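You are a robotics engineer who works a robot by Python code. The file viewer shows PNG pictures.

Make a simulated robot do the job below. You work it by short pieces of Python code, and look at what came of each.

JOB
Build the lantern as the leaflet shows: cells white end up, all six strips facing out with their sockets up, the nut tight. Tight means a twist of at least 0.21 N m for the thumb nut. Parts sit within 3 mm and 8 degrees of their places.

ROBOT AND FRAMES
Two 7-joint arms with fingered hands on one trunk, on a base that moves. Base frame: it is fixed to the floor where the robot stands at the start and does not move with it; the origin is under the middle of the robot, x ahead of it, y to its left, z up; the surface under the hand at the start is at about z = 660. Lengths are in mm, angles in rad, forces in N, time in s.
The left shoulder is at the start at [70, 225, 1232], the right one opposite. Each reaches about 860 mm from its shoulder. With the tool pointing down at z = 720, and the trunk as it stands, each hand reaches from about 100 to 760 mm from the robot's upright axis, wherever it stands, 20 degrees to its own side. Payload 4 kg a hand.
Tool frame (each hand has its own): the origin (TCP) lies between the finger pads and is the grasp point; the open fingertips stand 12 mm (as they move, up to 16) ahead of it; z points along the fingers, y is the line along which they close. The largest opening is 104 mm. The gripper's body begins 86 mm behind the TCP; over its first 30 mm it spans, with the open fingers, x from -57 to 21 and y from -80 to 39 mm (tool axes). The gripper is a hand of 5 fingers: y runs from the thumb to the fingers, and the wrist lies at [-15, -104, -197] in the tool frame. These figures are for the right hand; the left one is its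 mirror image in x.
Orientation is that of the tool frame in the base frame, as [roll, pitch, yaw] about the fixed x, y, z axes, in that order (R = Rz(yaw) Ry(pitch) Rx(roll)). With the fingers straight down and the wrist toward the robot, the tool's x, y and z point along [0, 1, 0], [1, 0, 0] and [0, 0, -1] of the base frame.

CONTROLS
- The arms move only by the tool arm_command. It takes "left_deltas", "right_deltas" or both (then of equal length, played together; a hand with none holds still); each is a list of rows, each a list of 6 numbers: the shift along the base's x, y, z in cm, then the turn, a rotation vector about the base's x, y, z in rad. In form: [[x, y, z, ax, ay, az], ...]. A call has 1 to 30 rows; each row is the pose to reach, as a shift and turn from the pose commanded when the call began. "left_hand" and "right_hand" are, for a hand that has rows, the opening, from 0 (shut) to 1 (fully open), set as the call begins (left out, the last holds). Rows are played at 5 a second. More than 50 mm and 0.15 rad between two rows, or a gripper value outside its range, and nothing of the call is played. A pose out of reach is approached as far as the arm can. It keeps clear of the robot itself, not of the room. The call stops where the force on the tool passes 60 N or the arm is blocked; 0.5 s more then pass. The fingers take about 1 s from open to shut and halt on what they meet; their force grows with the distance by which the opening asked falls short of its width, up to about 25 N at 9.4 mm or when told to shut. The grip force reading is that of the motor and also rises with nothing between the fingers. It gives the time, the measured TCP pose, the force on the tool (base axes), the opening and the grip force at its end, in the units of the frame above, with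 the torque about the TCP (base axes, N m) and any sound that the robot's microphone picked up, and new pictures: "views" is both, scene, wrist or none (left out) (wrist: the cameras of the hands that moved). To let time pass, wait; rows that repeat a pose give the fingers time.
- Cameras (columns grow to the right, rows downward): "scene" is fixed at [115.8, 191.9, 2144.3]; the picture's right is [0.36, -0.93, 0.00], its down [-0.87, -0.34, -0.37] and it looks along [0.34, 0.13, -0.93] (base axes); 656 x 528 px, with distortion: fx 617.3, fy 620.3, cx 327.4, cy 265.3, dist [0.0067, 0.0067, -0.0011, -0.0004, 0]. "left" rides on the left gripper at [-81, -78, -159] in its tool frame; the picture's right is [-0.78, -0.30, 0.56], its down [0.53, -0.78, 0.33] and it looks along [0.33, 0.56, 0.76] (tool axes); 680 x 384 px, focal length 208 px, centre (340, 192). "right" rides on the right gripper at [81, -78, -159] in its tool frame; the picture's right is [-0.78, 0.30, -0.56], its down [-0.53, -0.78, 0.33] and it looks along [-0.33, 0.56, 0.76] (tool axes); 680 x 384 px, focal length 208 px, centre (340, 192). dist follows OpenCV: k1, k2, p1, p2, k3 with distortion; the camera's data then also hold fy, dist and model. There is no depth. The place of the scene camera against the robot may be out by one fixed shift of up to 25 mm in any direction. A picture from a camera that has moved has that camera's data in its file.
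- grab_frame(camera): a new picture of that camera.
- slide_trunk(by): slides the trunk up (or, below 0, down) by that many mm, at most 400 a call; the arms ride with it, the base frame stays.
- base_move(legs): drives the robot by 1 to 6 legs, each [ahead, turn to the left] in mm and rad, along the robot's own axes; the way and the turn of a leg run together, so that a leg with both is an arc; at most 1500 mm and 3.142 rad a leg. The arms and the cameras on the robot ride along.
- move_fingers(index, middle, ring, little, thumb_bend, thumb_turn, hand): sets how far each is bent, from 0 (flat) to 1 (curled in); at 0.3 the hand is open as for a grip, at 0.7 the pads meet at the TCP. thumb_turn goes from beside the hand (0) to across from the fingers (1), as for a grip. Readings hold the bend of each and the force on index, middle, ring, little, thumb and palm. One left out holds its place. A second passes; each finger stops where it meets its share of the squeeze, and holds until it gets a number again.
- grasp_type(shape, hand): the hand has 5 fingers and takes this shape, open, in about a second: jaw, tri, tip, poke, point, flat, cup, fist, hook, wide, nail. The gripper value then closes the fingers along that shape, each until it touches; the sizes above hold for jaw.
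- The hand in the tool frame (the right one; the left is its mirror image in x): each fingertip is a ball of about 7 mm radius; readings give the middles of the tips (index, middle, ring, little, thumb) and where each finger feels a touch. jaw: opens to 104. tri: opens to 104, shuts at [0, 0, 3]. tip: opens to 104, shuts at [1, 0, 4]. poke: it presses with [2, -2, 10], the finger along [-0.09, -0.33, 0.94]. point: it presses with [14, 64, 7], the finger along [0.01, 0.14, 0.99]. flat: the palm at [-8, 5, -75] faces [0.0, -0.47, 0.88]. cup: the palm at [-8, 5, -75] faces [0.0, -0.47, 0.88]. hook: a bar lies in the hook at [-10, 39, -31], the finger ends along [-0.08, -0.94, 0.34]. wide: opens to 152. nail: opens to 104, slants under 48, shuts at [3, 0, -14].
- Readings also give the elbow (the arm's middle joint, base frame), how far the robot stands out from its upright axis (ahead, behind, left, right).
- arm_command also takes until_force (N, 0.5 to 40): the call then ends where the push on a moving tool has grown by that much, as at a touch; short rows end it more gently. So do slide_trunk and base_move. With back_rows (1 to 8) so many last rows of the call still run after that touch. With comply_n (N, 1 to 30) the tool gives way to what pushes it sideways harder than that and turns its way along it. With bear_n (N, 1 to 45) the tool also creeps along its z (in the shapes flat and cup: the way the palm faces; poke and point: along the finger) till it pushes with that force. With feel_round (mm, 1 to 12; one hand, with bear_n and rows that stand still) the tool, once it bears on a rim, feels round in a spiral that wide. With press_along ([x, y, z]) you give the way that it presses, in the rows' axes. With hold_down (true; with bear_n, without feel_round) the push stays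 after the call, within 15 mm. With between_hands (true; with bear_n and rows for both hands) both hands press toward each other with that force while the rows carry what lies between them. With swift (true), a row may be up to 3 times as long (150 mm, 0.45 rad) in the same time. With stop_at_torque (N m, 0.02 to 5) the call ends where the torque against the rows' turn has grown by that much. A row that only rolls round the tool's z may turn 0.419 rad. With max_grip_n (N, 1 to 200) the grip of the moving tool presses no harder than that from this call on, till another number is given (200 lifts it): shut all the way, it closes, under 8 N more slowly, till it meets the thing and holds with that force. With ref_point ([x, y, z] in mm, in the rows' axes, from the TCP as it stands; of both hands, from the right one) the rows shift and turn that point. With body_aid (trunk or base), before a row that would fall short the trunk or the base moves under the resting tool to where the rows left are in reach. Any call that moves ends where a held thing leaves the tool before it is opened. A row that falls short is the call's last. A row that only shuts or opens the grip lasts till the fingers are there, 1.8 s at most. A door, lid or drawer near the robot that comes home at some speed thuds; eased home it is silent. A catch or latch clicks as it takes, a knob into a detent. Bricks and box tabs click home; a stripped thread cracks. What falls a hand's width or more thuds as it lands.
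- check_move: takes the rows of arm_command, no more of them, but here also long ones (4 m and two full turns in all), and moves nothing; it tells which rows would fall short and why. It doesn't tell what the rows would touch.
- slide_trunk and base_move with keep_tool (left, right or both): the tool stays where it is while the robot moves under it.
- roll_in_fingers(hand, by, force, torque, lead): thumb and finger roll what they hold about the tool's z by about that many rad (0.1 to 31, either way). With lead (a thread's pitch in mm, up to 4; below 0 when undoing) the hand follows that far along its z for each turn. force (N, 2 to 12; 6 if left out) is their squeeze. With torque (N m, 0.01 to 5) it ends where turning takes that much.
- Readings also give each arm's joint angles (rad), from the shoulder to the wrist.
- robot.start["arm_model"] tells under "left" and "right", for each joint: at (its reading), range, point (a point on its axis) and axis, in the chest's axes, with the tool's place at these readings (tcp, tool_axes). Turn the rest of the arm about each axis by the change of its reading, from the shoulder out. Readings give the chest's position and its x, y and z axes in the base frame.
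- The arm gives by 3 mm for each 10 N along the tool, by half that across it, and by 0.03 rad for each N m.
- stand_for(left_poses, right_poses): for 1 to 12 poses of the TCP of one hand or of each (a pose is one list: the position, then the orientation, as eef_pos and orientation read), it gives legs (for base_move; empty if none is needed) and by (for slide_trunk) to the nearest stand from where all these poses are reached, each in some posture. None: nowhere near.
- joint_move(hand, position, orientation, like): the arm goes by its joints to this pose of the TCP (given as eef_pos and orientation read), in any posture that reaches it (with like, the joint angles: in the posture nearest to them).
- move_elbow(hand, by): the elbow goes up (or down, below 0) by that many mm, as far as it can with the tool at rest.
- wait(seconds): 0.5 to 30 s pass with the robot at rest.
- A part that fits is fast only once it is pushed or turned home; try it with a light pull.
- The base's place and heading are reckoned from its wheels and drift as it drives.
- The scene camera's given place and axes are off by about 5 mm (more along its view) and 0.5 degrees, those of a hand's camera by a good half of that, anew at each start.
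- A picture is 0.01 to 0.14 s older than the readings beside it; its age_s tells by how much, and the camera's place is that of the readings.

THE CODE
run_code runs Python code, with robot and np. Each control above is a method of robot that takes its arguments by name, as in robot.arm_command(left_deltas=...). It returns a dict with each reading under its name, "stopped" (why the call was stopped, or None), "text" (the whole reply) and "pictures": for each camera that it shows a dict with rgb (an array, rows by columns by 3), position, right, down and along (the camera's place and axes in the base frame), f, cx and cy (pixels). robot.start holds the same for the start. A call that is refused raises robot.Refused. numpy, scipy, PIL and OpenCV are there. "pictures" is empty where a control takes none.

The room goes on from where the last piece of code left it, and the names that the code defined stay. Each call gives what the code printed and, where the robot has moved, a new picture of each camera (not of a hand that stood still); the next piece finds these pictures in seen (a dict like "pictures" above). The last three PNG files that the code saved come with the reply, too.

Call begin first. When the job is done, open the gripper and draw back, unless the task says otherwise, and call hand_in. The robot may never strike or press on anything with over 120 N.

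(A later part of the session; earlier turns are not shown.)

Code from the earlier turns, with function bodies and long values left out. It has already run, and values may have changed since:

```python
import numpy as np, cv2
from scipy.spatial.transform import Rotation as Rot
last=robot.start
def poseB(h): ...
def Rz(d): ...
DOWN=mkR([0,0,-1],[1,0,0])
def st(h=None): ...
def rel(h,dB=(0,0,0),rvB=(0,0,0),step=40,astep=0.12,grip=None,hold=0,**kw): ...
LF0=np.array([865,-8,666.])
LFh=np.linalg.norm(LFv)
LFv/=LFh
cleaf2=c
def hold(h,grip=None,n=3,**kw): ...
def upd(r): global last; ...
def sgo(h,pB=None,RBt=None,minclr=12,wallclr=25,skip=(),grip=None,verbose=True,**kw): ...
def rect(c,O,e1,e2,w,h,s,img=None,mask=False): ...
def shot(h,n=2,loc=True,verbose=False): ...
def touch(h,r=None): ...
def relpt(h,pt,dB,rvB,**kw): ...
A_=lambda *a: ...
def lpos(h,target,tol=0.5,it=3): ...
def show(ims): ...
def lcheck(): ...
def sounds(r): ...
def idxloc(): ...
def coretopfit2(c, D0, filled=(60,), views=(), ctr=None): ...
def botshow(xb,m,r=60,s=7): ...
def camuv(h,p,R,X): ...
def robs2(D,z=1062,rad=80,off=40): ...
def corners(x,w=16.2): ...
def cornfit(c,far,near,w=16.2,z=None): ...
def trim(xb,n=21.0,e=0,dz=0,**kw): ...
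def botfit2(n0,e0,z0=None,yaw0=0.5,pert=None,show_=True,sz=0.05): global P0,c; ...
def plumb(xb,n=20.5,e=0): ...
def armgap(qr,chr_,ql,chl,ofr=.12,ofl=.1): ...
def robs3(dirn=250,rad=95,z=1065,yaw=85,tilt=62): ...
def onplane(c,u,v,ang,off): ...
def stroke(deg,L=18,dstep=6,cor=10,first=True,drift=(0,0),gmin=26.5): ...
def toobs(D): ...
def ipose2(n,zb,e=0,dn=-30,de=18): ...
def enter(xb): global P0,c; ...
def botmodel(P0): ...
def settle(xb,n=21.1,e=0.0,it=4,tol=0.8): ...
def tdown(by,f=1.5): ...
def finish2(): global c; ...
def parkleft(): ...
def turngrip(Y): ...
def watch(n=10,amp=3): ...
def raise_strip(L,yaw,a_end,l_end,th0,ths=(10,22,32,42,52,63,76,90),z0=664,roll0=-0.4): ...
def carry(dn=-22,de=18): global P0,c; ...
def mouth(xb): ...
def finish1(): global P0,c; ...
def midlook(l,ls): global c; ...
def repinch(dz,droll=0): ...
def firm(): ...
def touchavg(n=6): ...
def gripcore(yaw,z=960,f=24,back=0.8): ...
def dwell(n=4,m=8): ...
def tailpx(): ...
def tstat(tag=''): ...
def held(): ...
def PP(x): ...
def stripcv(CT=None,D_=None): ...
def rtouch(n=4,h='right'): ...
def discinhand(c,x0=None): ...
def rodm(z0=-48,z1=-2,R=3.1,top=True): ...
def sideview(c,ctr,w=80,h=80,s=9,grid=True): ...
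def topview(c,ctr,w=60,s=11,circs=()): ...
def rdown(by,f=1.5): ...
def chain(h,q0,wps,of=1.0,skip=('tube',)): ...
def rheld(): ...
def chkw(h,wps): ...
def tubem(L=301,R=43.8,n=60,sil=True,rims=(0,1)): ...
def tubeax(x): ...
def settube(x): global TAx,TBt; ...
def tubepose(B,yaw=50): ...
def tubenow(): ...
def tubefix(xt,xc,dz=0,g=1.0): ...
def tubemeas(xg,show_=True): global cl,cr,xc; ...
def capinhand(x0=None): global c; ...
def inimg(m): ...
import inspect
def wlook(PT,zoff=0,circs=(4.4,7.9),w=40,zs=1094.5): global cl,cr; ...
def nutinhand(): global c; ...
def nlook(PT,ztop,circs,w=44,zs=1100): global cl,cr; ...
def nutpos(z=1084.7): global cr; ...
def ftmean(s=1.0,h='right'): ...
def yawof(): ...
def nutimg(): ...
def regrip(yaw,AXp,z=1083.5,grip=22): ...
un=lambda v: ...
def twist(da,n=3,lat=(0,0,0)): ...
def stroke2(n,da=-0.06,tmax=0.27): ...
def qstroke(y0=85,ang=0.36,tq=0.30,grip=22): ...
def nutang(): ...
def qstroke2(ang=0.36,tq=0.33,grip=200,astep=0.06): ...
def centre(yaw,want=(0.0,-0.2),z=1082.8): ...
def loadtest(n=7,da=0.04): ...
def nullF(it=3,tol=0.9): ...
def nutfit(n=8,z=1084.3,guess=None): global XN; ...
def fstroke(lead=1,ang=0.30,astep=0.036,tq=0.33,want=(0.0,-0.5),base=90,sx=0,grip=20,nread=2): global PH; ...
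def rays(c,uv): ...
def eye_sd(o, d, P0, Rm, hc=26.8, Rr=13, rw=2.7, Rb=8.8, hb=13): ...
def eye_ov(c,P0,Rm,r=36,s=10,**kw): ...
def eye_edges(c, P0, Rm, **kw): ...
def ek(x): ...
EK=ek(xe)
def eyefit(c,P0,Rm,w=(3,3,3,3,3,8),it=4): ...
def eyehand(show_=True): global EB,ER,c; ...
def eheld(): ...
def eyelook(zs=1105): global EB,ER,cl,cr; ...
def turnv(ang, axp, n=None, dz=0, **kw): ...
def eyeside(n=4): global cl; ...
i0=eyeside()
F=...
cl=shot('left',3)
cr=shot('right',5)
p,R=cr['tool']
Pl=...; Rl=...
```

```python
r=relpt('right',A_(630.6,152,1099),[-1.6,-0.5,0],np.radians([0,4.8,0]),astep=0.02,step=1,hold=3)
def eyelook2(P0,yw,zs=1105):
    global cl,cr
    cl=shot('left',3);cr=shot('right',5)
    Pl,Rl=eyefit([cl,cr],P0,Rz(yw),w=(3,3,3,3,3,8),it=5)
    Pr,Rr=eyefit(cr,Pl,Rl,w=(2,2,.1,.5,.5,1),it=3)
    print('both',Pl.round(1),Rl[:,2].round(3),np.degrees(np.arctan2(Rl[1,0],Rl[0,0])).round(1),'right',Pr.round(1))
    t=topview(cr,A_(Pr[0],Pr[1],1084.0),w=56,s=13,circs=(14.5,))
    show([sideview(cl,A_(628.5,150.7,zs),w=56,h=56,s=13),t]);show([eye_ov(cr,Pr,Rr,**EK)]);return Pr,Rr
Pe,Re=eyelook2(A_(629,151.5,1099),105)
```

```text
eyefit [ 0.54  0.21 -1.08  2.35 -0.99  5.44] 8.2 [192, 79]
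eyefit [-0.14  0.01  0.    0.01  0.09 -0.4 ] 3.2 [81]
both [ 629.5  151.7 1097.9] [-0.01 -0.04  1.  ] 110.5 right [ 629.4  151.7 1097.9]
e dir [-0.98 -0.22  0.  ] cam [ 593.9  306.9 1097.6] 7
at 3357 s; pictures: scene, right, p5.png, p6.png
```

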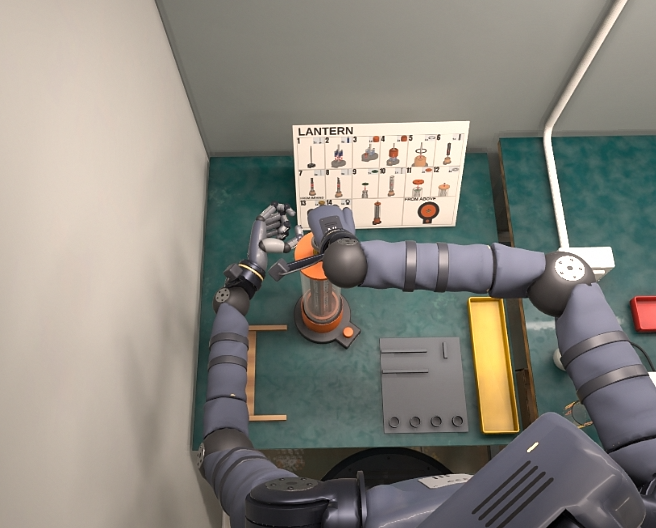

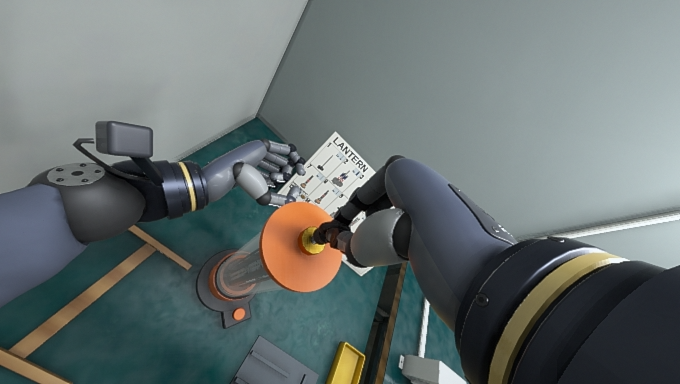

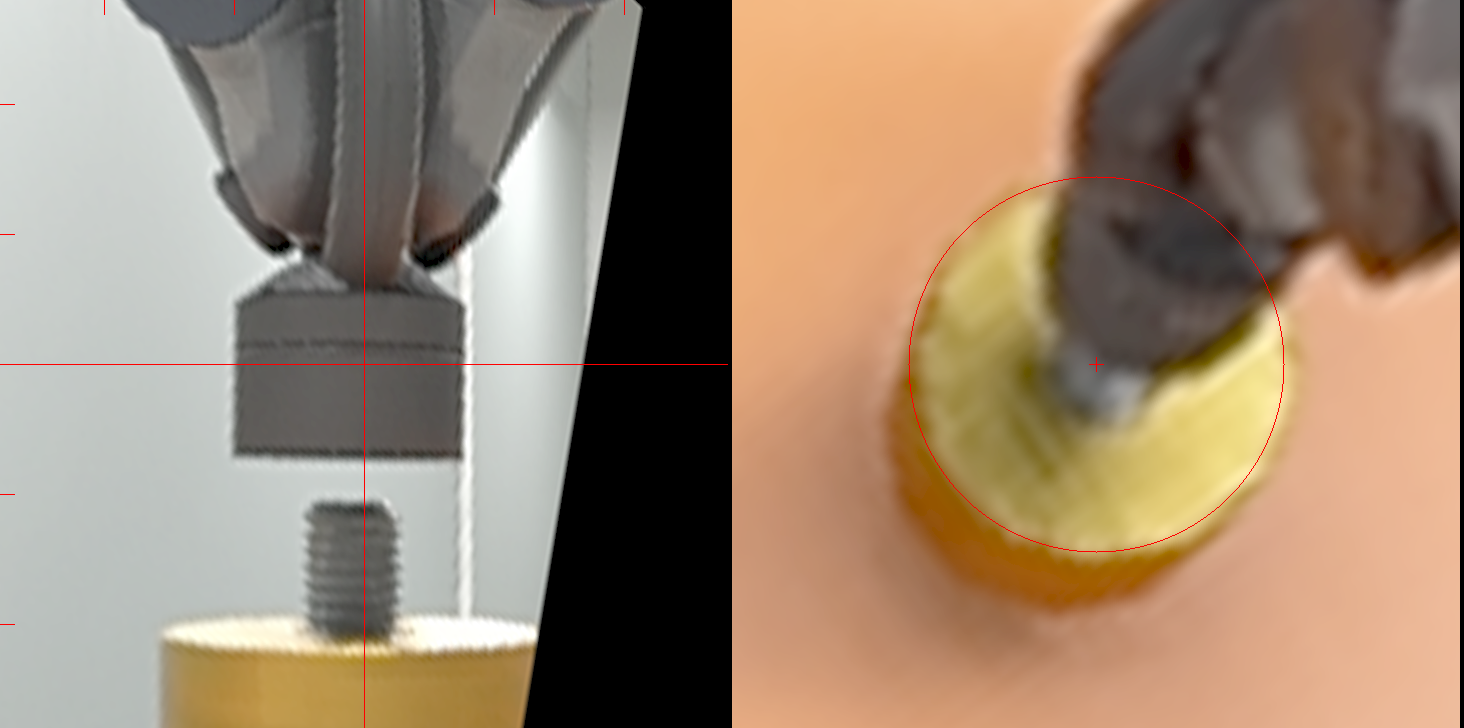

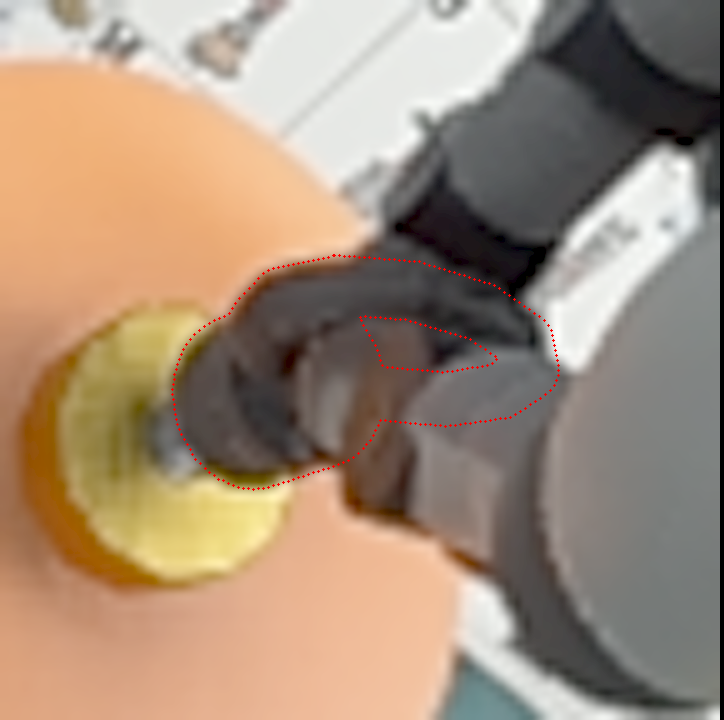

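```python
rel('right',[-0.15,-0.45,0],hold=1)
r=rdown(6,1.8);i0=eyeside()
if not r['stopped']:r=rdown(9,1.8)
F,T=ftmean(0.5);print(F.round(1));touch('right');i1=eyeside()
show([i0,i1]);show([sideview(cl,A_(628.5,150.7,1105),w=56,h=56,s=13)])
```

```text
None [ 0.7 -0.1 -0.1] [ 630.5  150.1 1118.2]
e dir [-0.98 -0.22  0.  ] cam [ 593.8  307.  1097.5] 7
  >> stopped: the force on the tool changed by as much as was asked; the commanded pose is now the measured one
the force on the tool changed by as much as was asked; the commanded pose is now the measured one [-0.6  0.   0.6] [ 630.3  150.5 1112.6]
[-0.7 -0.6  0.3]
['right_touch: [[2.5, 3.0, -13.6], -, -, -, -]'] gap 0.1 ff [0.8, 0.1, 0.1, 0.0, 0.1, 0.1] tips [1.9, 2.4, 4.0] [-0.6, -4.4, 2.1]
e dir [-0.98 -0.22  0.  ] cam [ 593.3  305.9 1097.4] 7
e dir [-0.98 -0.22  0.  ] cam [ 593.3  305.9 1097.4] 7
at 3361 s; pictures: scene, right, p0.png, p1.png
```

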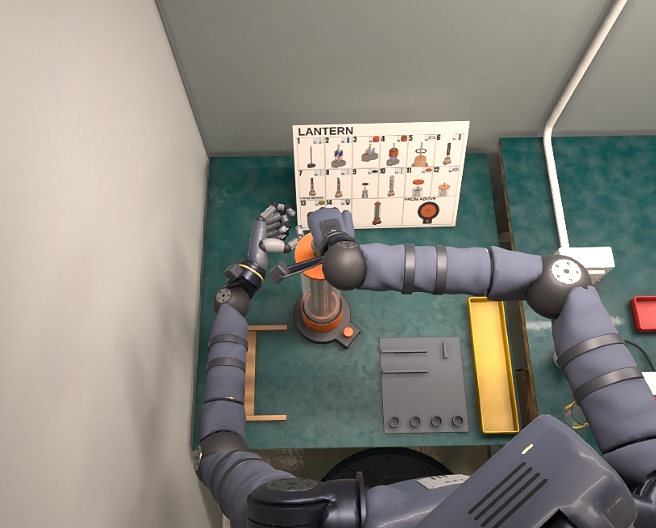

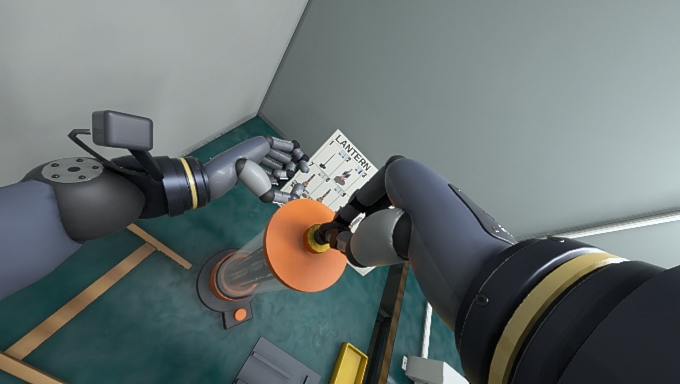

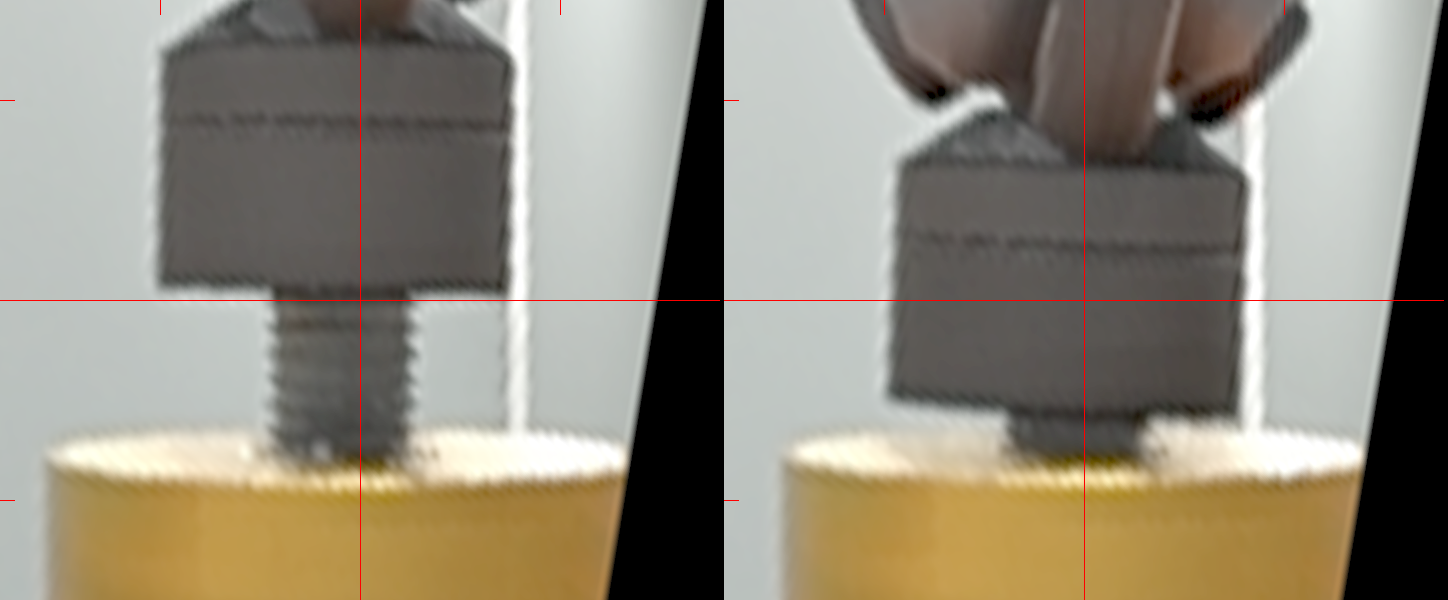

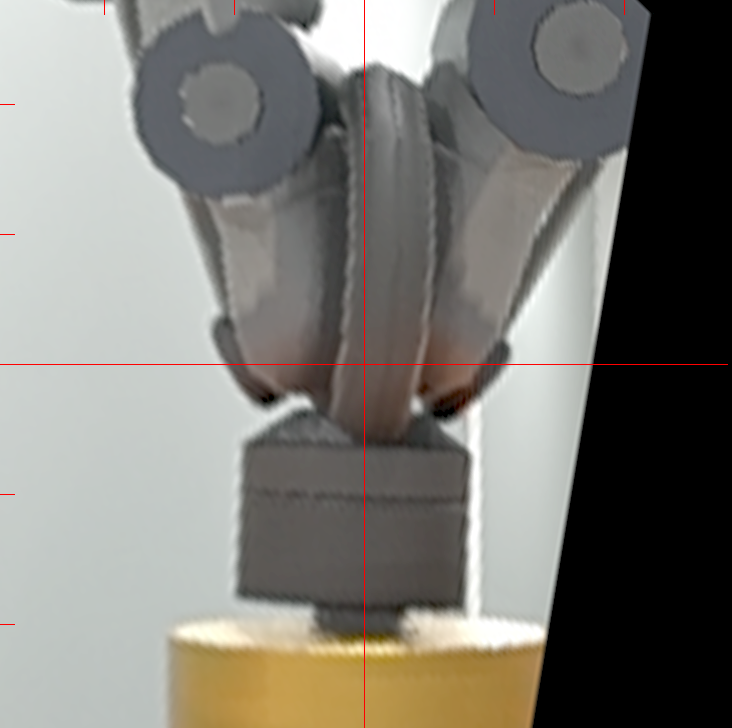

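```python
rel('right',[0.9,0.2,0],hold=1)
ims=[]
for f in(10,20):
    r=hold('right',None,10,bear_n=f,press_along=[0,0,-1]);sounds(r);F,T=ftmean(0.5);print(f,poseB('right')[0].round(1),F.round(1));touch('right');ims.append(eyeside())
    if np.linalg.norm(F[:2])>3.5:break
show(ims)
```

```text
>> heard: snap
heard: snap
10 [ 630.3  150.9 1112. ] [-1.6  0.9  8.6]
['right_touch: [[1.6, 3.4, -11.8], -, -, -, [1.5, -6.2, 8.6]]'] gap 0.1 ff [3.6, 0.0, 0.0, 0.1, 13.5, 0.0] tips [1.7, 2.7, 4.0] [-0.9, -3.5, 3.5]
e dir [-0.97 -0.23  0.  ] cam [ 592.5  306.3 1097.2] 6
20 [ 628.3  150.2 1112.5] [-2.7 -0.4 20.1]
['right_touch: [[2.2, 3.2, -11.9], -, -, -, [0.8, -6.6, 10.3]]'] gap 0.1 ff [4.5, 0.0, 0.0, 0.0, 22.8, 0.0] tips [1.5, 3.9, 3.5] [-1.7, -3.5, 1.5]
e dir [-0.97 -0.24  0.  ] cam [ 590.3  305.  1098. ] 7
at 3367 s; pictures: scene, p2.png
```

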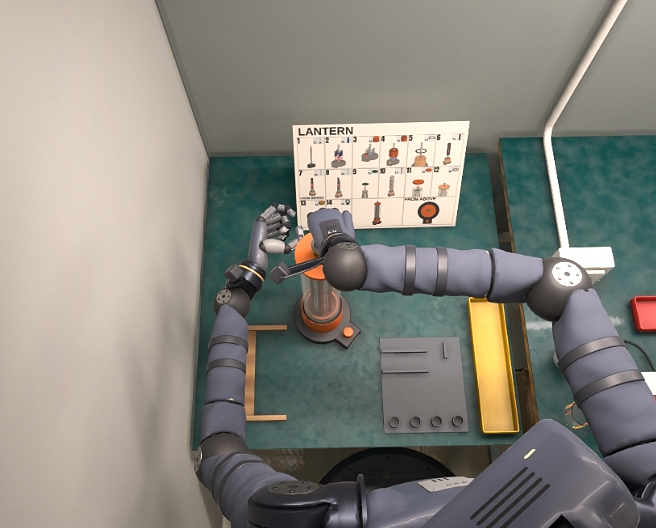

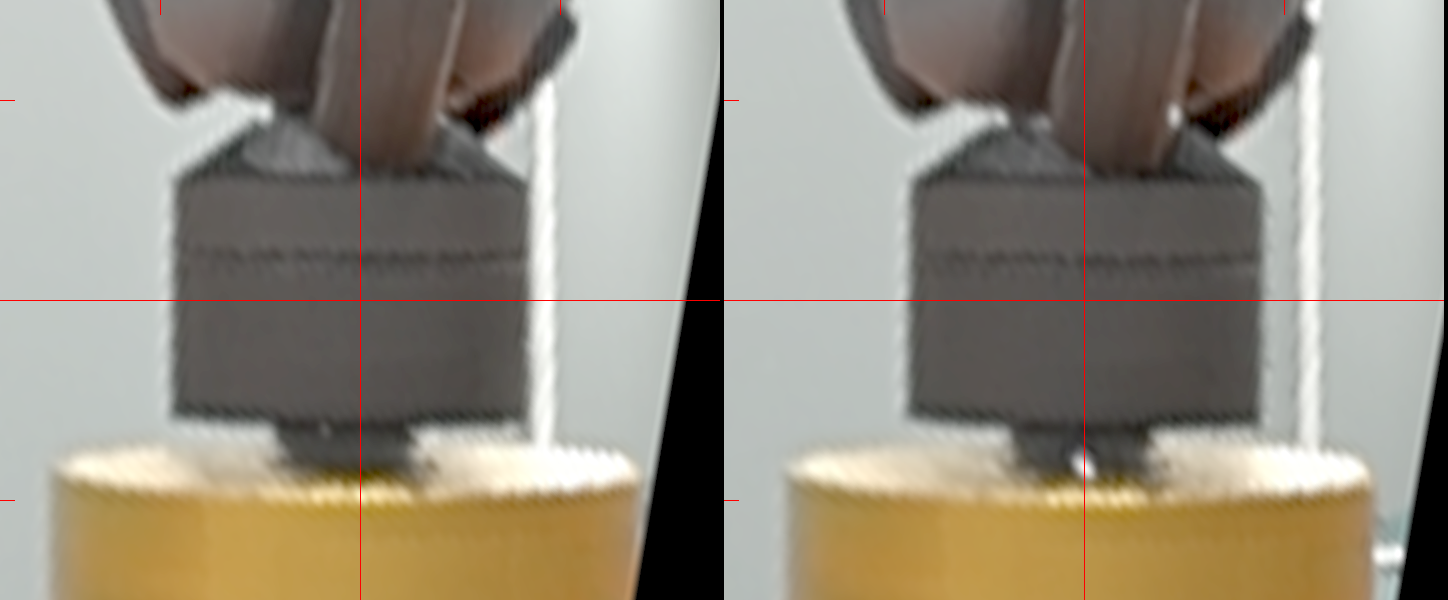

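```python
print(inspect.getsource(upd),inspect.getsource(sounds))
for k in range(5):
    F,T=ftmean(0.5)
    if F[2]<1.0:break
    rel('right',[np.clip(F[0]*0.25,-.6,.6),np.clip(F[1]*0.25,-.6,.6),np.clip(F[2]*0.25,0.6,3)],step=1,hold=1)
print(poseB('right')[0].round(1),F.round(1));touch('right');i0=eyeside()
r=rdown(-4,2.5);F,T=ftmean(0.5);print(F.round(1));touch('right')
show([i0,eyeside()])
```

```text
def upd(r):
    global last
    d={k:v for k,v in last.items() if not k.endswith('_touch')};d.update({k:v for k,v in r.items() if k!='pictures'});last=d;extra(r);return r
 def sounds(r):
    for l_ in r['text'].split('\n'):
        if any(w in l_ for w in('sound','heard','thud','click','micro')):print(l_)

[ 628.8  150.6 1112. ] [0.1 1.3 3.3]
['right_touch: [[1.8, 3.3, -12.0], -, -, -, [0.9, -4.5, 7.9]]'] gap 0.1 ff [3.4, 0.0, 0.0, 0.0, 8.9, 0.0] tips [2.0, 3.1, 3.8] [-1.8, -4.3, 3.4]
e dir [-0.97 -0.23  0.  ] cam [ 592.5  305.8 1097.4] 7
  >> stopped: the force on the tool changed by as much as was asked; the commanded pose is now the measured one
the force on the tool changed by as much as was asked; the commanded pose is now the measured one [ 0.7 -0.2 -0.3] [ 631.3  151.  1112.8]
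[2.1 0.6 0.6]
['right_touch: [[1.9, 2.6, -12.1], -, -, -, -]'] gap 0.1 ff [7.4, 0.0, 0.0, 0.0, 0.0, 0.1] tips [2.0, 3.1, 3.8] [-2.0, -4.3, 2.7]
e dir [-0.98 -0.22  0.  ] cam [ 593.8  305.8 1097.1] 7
at 3375 s; pictures: scene, p3.png
```

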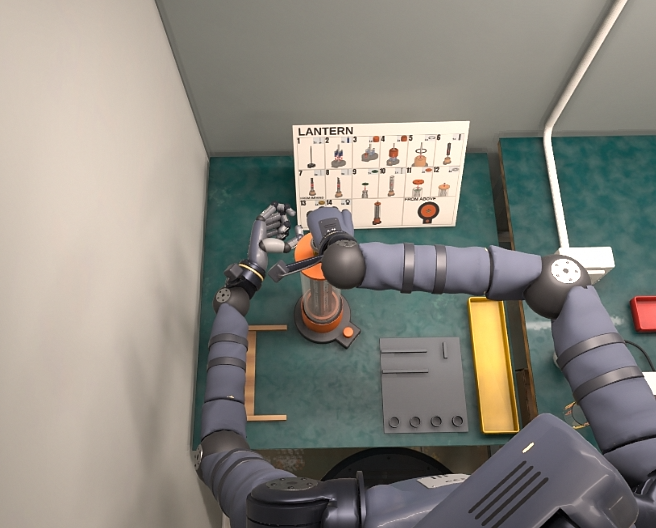

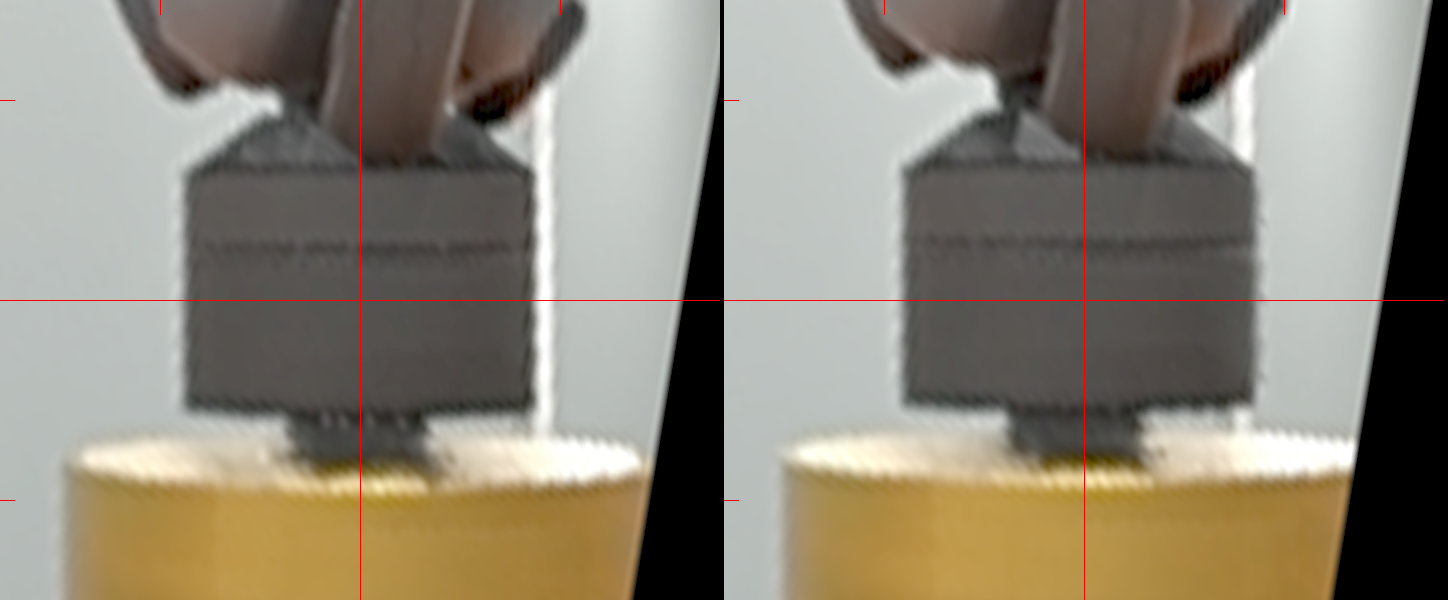

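```python
rel('right',[0.6,0.15,0],hold=1)
for k in range(3):
    r=rdown(-3,2.8);F,T=ftmean(0.5);print(F.round(1));touch('right')
    if F[2]<-2 or np.linalg.norm(F[:2])>3:break
show([i0,eyeside()])
```

```text
>> stopped: the force on the tool changed by as much as was asked; the commanded pose is now the measured one
the force on the tool changed by as much as was asked; the commanded pose is now the measured one [ 0.6 -0.   0.2] [ 632.1  150.1 1113.8]
[1.3 0.5 0. ]
['right_touch: [[3.4, 1.5, -12.3], -, -, -, -]'] gap 0.1 ff [5.9, 0.0, 0.0, 0.0, 0.1, 0.0] tips [1.8, 2.7, 4.1] [-1.7, -5.5, 3.2]
  >> stopped: the force on the tool changed by as much as was asked; the commanded pose is now the measured one
the force on the tool changed by as much as was asked; the commanded pose is now the measured one [1.9 0.6 0.6] [ 631.9  150.2 1113.8]
[2.1 0.1 0.4]
['right_touch: [[2.3, 1.2, -11.5], -, -, -, -]'] gap 0.1 ff [6.4, 0.0, 0.1, 0.0, 0.1, 0.0] tips [1.8, 2.7, 4.1] [-1.7, -5.5, 3.2]
  >> stopped: the force on the tool changed by as much as was asked; the commanded pose is now the measured one
the force on the tool changed by as much as was asked; the commanded pose is now the measured one [ 1.4  1.4 -1.4] [ 632.1  150.1 1113.9]
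[ 1.7  1.2 -1.5]
['right_touch: [[2.7, 0.5, -12.1], -, -, -, -]'] gap 0.1 ff [6.0, 0.0, 0.0, 0.0, 0.0, 0.0] tips [1.8, 2.7, 4.1] [-1.7, -5.5, 3.2]
e dir [-0.98 -0.22  0.  ] cam [ 593.9  306.  1096.8] 7
at 3380 s; pictures: scene, p4.png
```

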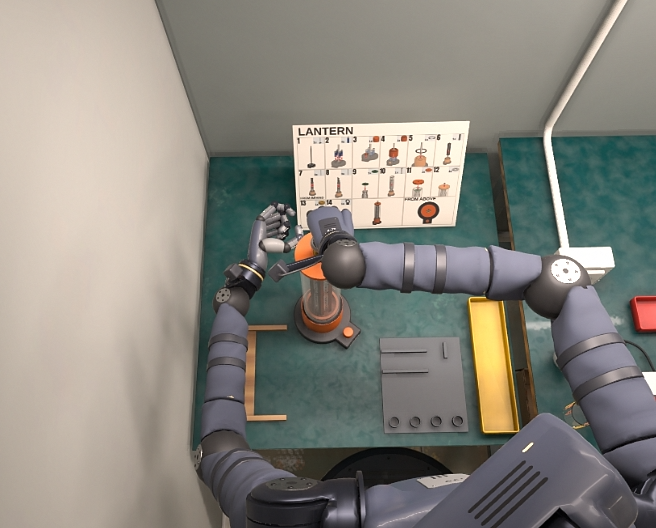

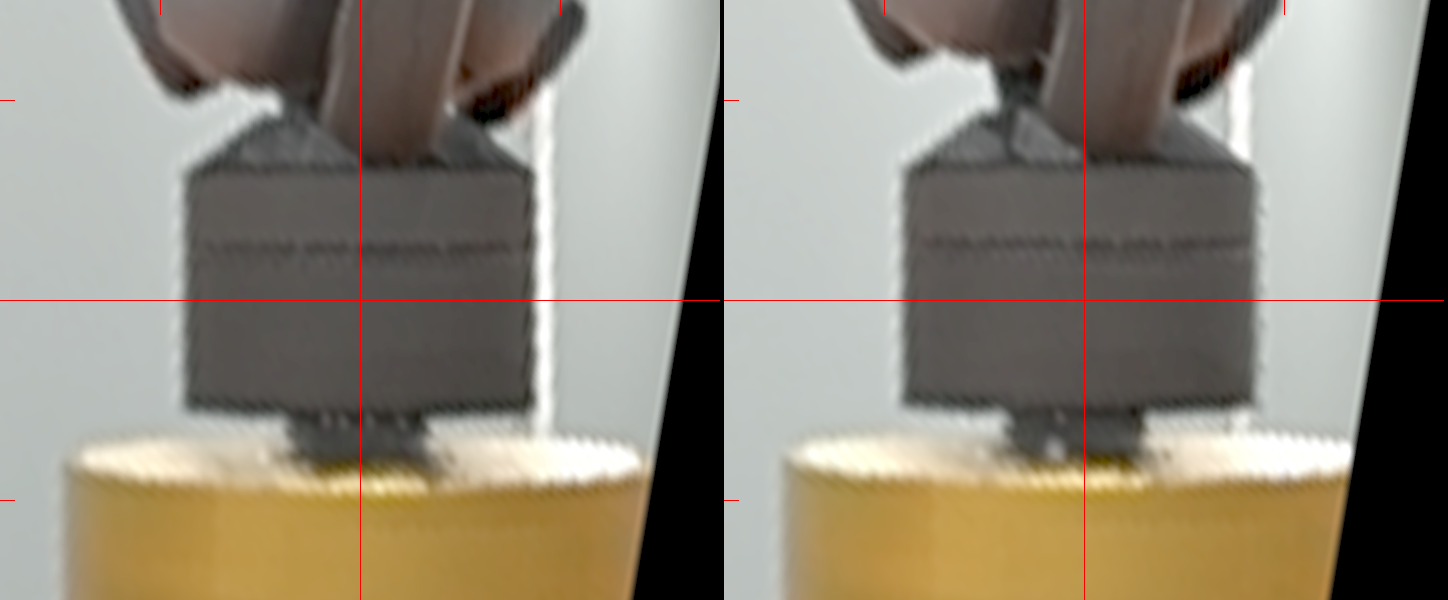

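```python
rel('right',[0.5,0.3,-0.8],hold=1)
def ringyaw(y0):
    global cl
    cl=shot('left',4);best=None
    P,Rm=eyefit(cl,A_(628.6,151,1086.5),Rz(y0),w=(3,1,1,1,1,15),it=5)
    y=np.degrees(np.arctan2(Rm[1,0],Rm[0,0]));print('ring yaw',round(y,1),P.round(1),Rm[:,2].round(3));return y
ims=[sideview(shot('left',3),A_(628.5,150.7,1105),w=50,h=56,s=10)]
for k in range(3):
    r=turnv(0.12,A_(630,150.5,1110),stop_at_torque=0.10);sounds(r);F,T=ftmean(1);print(round(yawof(),1),F.round(1),T.round(2));touch('right')
    if r['stopped'] or abs(T[2])>0.09 or np.linalg.norm(F[:2])>3:break
ims.append(sideview(shot('left',3),A_(628.5,150.7,1105),w=50,h=56,s=10));show(ims)
```

```text
e dir [-0.98 -0.22  0.  ] cam [ 593.3  305.8 1097.1] 7
18.2 [2.3 1.5 1.2] [ 0.    0.09 -0.06]
['right_touch: [[2.9, 0.7, -11.5], -, -, -, -]'] gap 0.1 ff [6.6, 0.0, 0.0, 0.1, 0.0, 0.0] tips [1.8, 2.7, 4.1] [-0.6, -5.0, 2.9]
24.7 [ 2.7  1.5 -0.4] [-0.02  0.04 -0.06]
['right_touch: [[3.7, 1.8, -11.5], -, -, -, [0.3, -4.0, -1.8]]'] gap 0.1 ff [6.7, 0.0, 0.0, 0.0, 12.1, 0.0] tips [1.8, 2.7, 4.1] [-0.6, -5.0, 2.9]
e dir [-0.98 -0.22  0.  ] cam [ 593.9  306.4 1096.9] 7
at 3385 s; pictures: scene, right, p5.png
```

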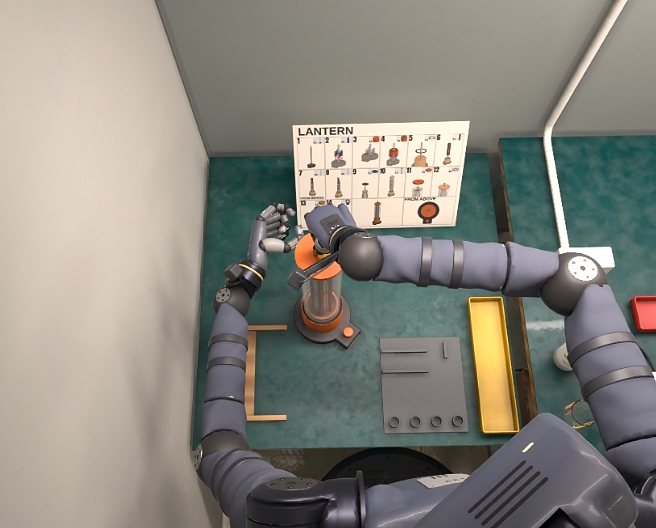

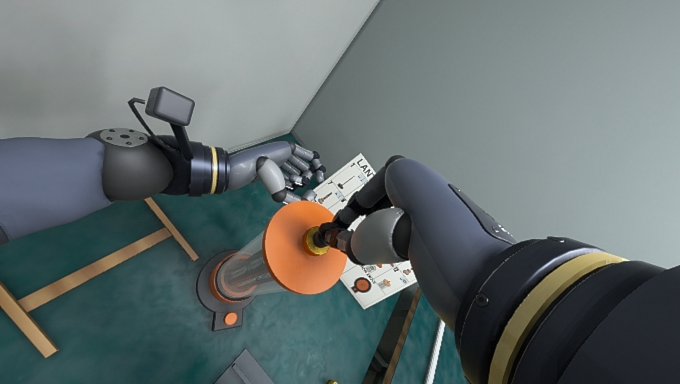

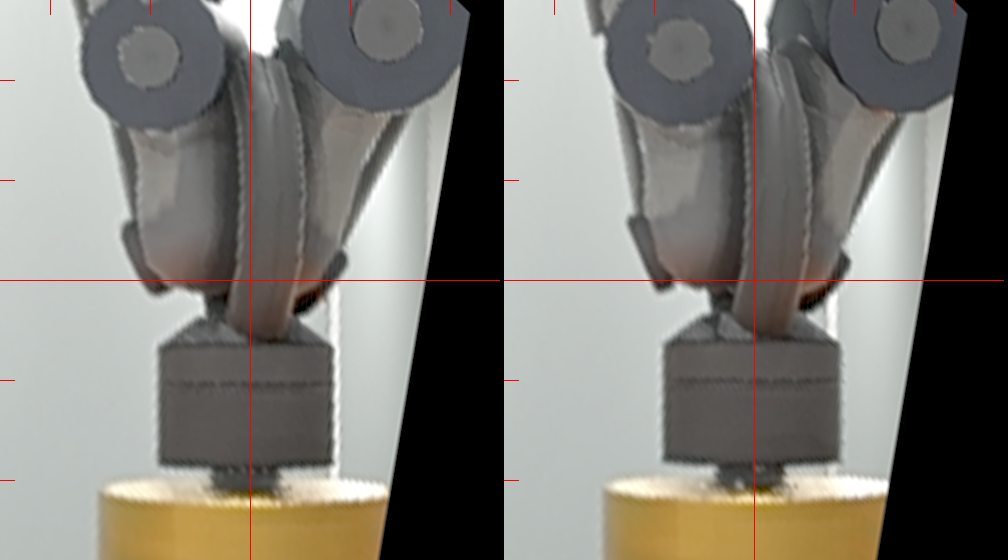

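```python
r=turnv(-0.1,A_(630,150.5,1110));r=hold('right',0.33,n=6);sounds(r);touch('right')
r=rdown(-45,3);touch('right');print(lcheck())
sgo('right',A_(612,95,1170),Rz(50)@DOWN,step=15,astep=0.08,skip=('rod',))
cl=shot('left',5);cr=shot('right',6)
Pe,Re=eyefit([cl,cr],A_(628.8,151,1086.5),Rz(113),w=(3,3,2,2,2,15),it=6);print(Pe.round(1),Re[:,2].round(3),np.degrees(np.arctan2(Re[1,0],Re[0,0])).round(1))
show([sideview(cl,A_(628.5,150.7,1095),w=60,h=76,s=10),eye_ov(cr,Pe,Re,r=30,s=12,**EK)])
show([rect(cleaf2,LF0+LFv*LFh+[0,215-285,0]-LFv*190,[0,-1,0],-LFv,140,110,7)])
```

```text
[] gap 34.6 ff [0.0, 0.1, 0.0, 0.0, 0.1, 0.0] tips [0.7, 24.8, 4.4] [0.2, -24.5, 3.2]
None [ 0.2  0.8 -0.3] [ 632.  151. 1158.]
[] gap 34.6 ff [0.0, 0.0, 0.1, 0.0, 0.1, 0.0] tips [0.7, 24.8, 4.4] [0.2, -24.5, 3.2]
[ 267.43  296.67 1122.6 ]
right [ 611.2   94.4 1171.7] elb [ 477. -294. 1362.] [(91, 'capl', 6), (99, 'core', 6)]
eyefit [-0.03 -0.47 -0.28 -0.74 -0.18  1.9 ] 9.1 [229, 103]
[ 628.8  150.5 1086.2] [-0.    0.01  1.  ] 114.9
e dir [-0.98 -0.22  0.  ] cam [ 593.4  305.5 1096. ] 7
at 3393 s; pictures: scene, right, p6.png, p0.png
```

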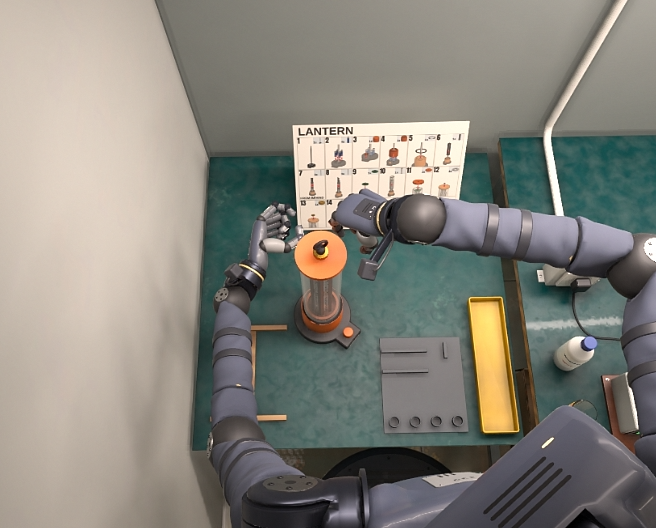

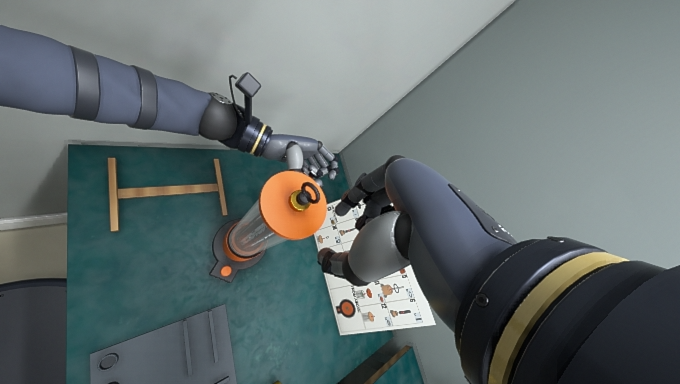

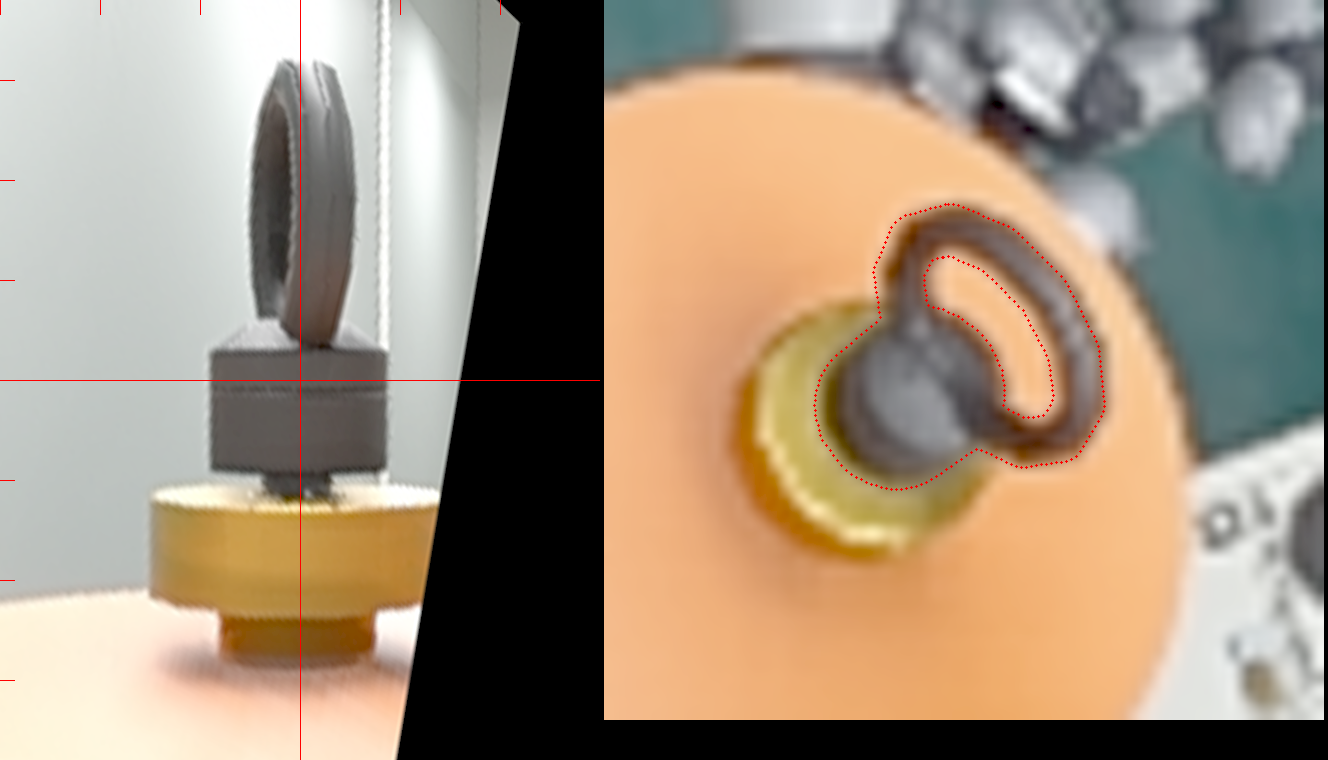

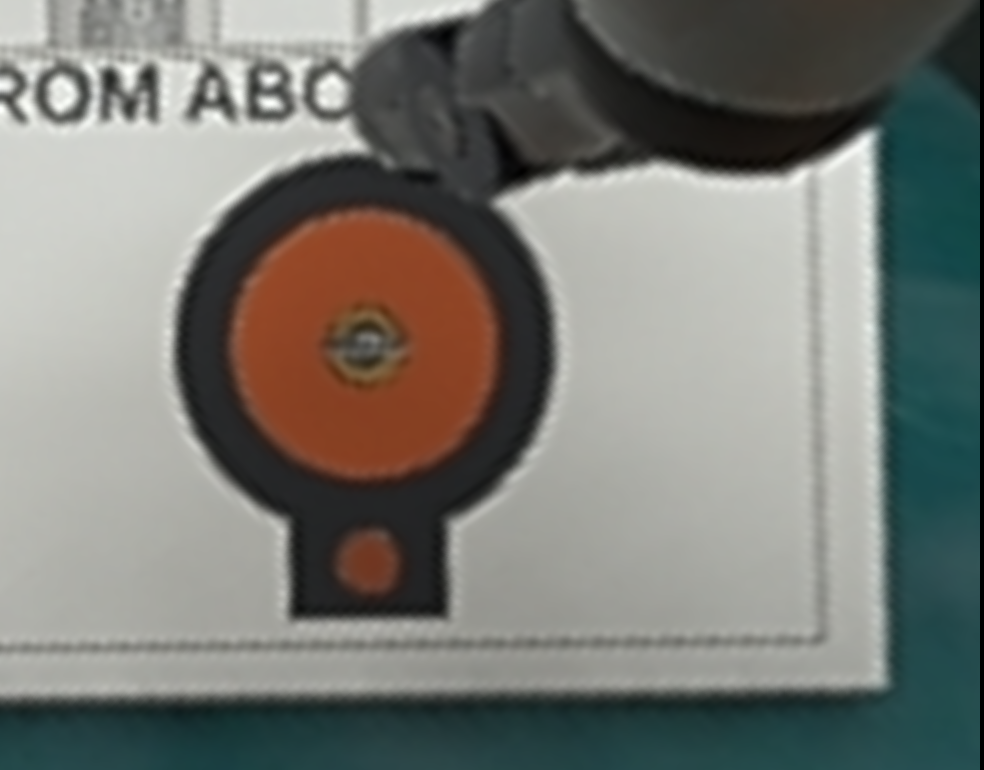

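```python
hold('right',0.175,n=4);print(last['right_fingertips'],last['right_finger_gap'])
T_=np.array(last['right_fingertips']);FPt=A_(0.2,(T_[0,1]+T_[4,1])/2,3.6)
Rn=Rz(50)@DOWN;AXE=A_(628.3,151.2,1111.8);tg=AXE-Rn@FPt
sgo('right',tg+[0,0,45],Rn,step=12,skip=('rod',),until_force=3)
lpos('right',tg+[0,0,32],tol=0.7,it=2)
cr=shot('right',5);P1,R1=eyefit(cr,Pe,Re,w=(3,3,.1,.1,.1,2));p,R=cr['tool'];print('eye axis in tool',(R.T@(P1+[0,0,25.55]-p)).round(1),FPt)
show([eye_ov(cr,P1,R1,r=36,s=10,**EK)])
```

```text
[[0.3, 16.1, 4.3], [-8.2, -5.0, -46.7], [-24.6, -7.4, -55.4], [-36.6, -8.8, -62.0], [0.2, -17.6, 2.8]] 19.8
right [ 627.8  151.3 1159.3] elb [ 473. -234. 1358.] [(80, 'capl', 6), (88, 'core', 6)]
eyefit [-0.09  0.13 -0.    0.01  0.02 -0.71] 2.5 [105]
eye axis in tool [ 0.3 -1.  35.6] [ 0.2  -0.75  3.6 ]
at 3399 s; pictures: scene, right, p1.png
```

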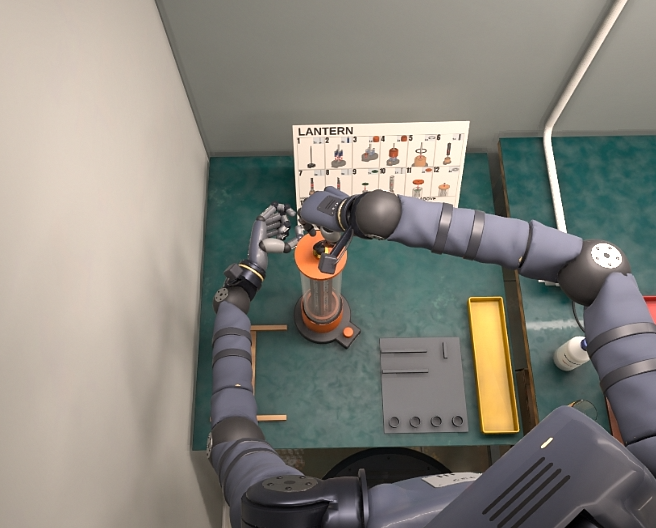

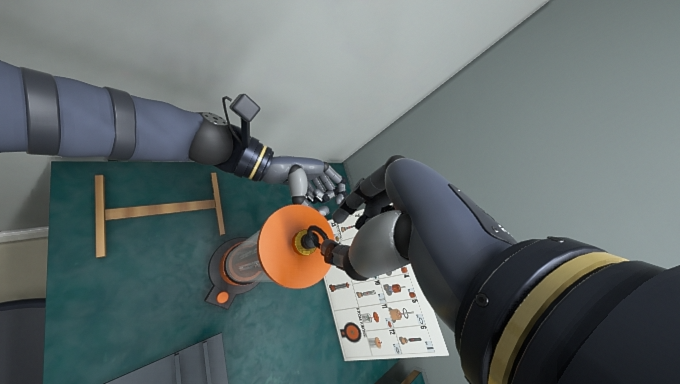

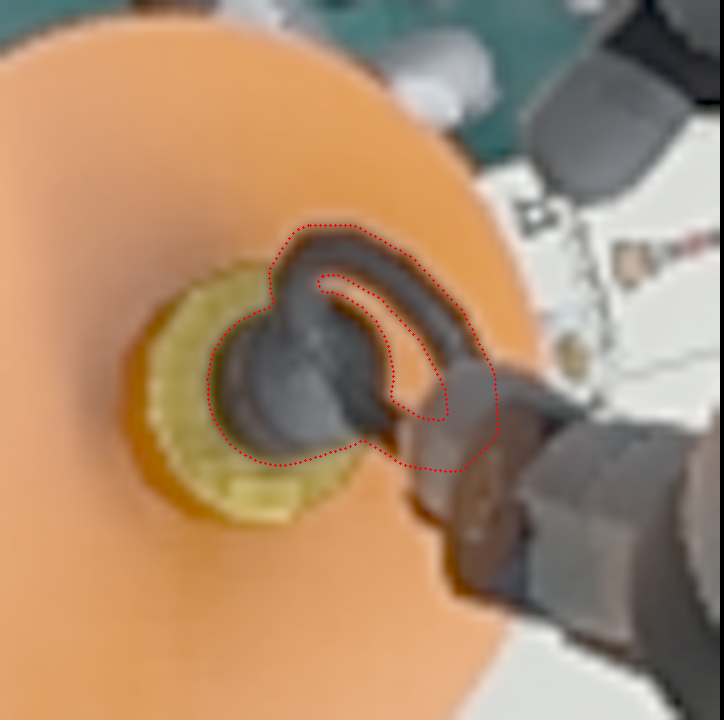

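```python
r=rdown(32,2.5);touch('right');print(lcheck())
if not r['stopped']:
    p,R=poseB('right');r=turnv(np.radians(22),p+R@FPt,until_force=2.5);touch('right')
    for k in range(6):
        p,R=poseB('right');r=turnv(0.08,p+R@FPt,stop_at_torque=0.12);sounds(r);F,T=ftmean(1.5);print(round(yawof(),1),F.round(1),T.round(3));touch('right')
        if r['stopped'] or T[2]<-0.12 or np.linalg.norm(F[:2])>3 or 'heard' in r['text']:break
y=ringyaw(116)
show([sideview(cl,A_(628.5,150.7,1105),w=60,h=60,s=11)])
```

```text
None [0.7 0.7 0. ] [ 630.5  151.6 1114.9]
[] gap 20.0 ff [0.1, 0.1, 0.1, 0.1, 0.0, 0.0] tips [0.3, 16.1, 4.3] [0.2, -17.6, 2.8]
[ 259.39  312.32 1094.1 ]
[] gap 20.0 ff [0.0, 0.0, 0.0, 0.0, 0.0, 0.0] tips [0.3, 16.1, 4.3] [0.2, -17.6, 2.8]
76.6 [-0.7 -0.4 -0.2] [-0.01  0.01 -0.01]
['right_touch: [-, -, -, -, [-5.0, -13.6, 2.6]]'] gap 19.1 ff [0.0, 0.0, 0.0, 0.0, 0.9, 0.0] tips [0.3, 16.1, 4.3] [-0.1, -17.1, 3.5]
81.3 [-1.4 -0.4  0.4] [-0.01  0.01 -0.06]
['right_touch: [[5.4, 12.4, 4.5], -, -, -, [-4.9, -13.1, 3.4]]'] gap 17.0 ff [1.1, 0.1, 0.0, 0.0, 2.8, 0.1] tips [-0.2, 15.5, 3.9] [-0.1, -17.1, 3.5]
85.7 [-0.6 -0.3 -0.8] [-0.01 -0.01 -0.12]
['right_touch: [[3.4, 13.3, 3.9], -, -, -, [-4.1, -12.8, 3.3]]'] gap 18.8 ff [3.7, 0.0, 0.0, 0.0, 4.5, 0.0] tips [0.2, 16.2, 4.7] [0.2, -17.2, 3.2]
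90.4 [ 0.  -1.7 -0.2] [-0.01 -0.02 -0.13]
['right_touch: [[3.2, 14.0, 2.8], -, -, -, [-1.7, -13.7, 3.2]]'] gap 21.4 ff [3.4, 0.1, 0.0, 0.1, 4.9, 0.1] tips [0.2, 16.2, 4.7] [2.5, -17.7, 3.5]
eyefit [ 0.11 -0.09 -0.52 -0.07 -0.15 -2.15] 3.4 [155]
ring yaw 113.9 [ 628.7  150.9 1086. ] [-0.  0.  1.]
e dir [-0.98 -0.22  0.  ] cam [ 593.3  306.2 1096.4] 7
at 3414 s; pictures: scene, right, p2.png
```

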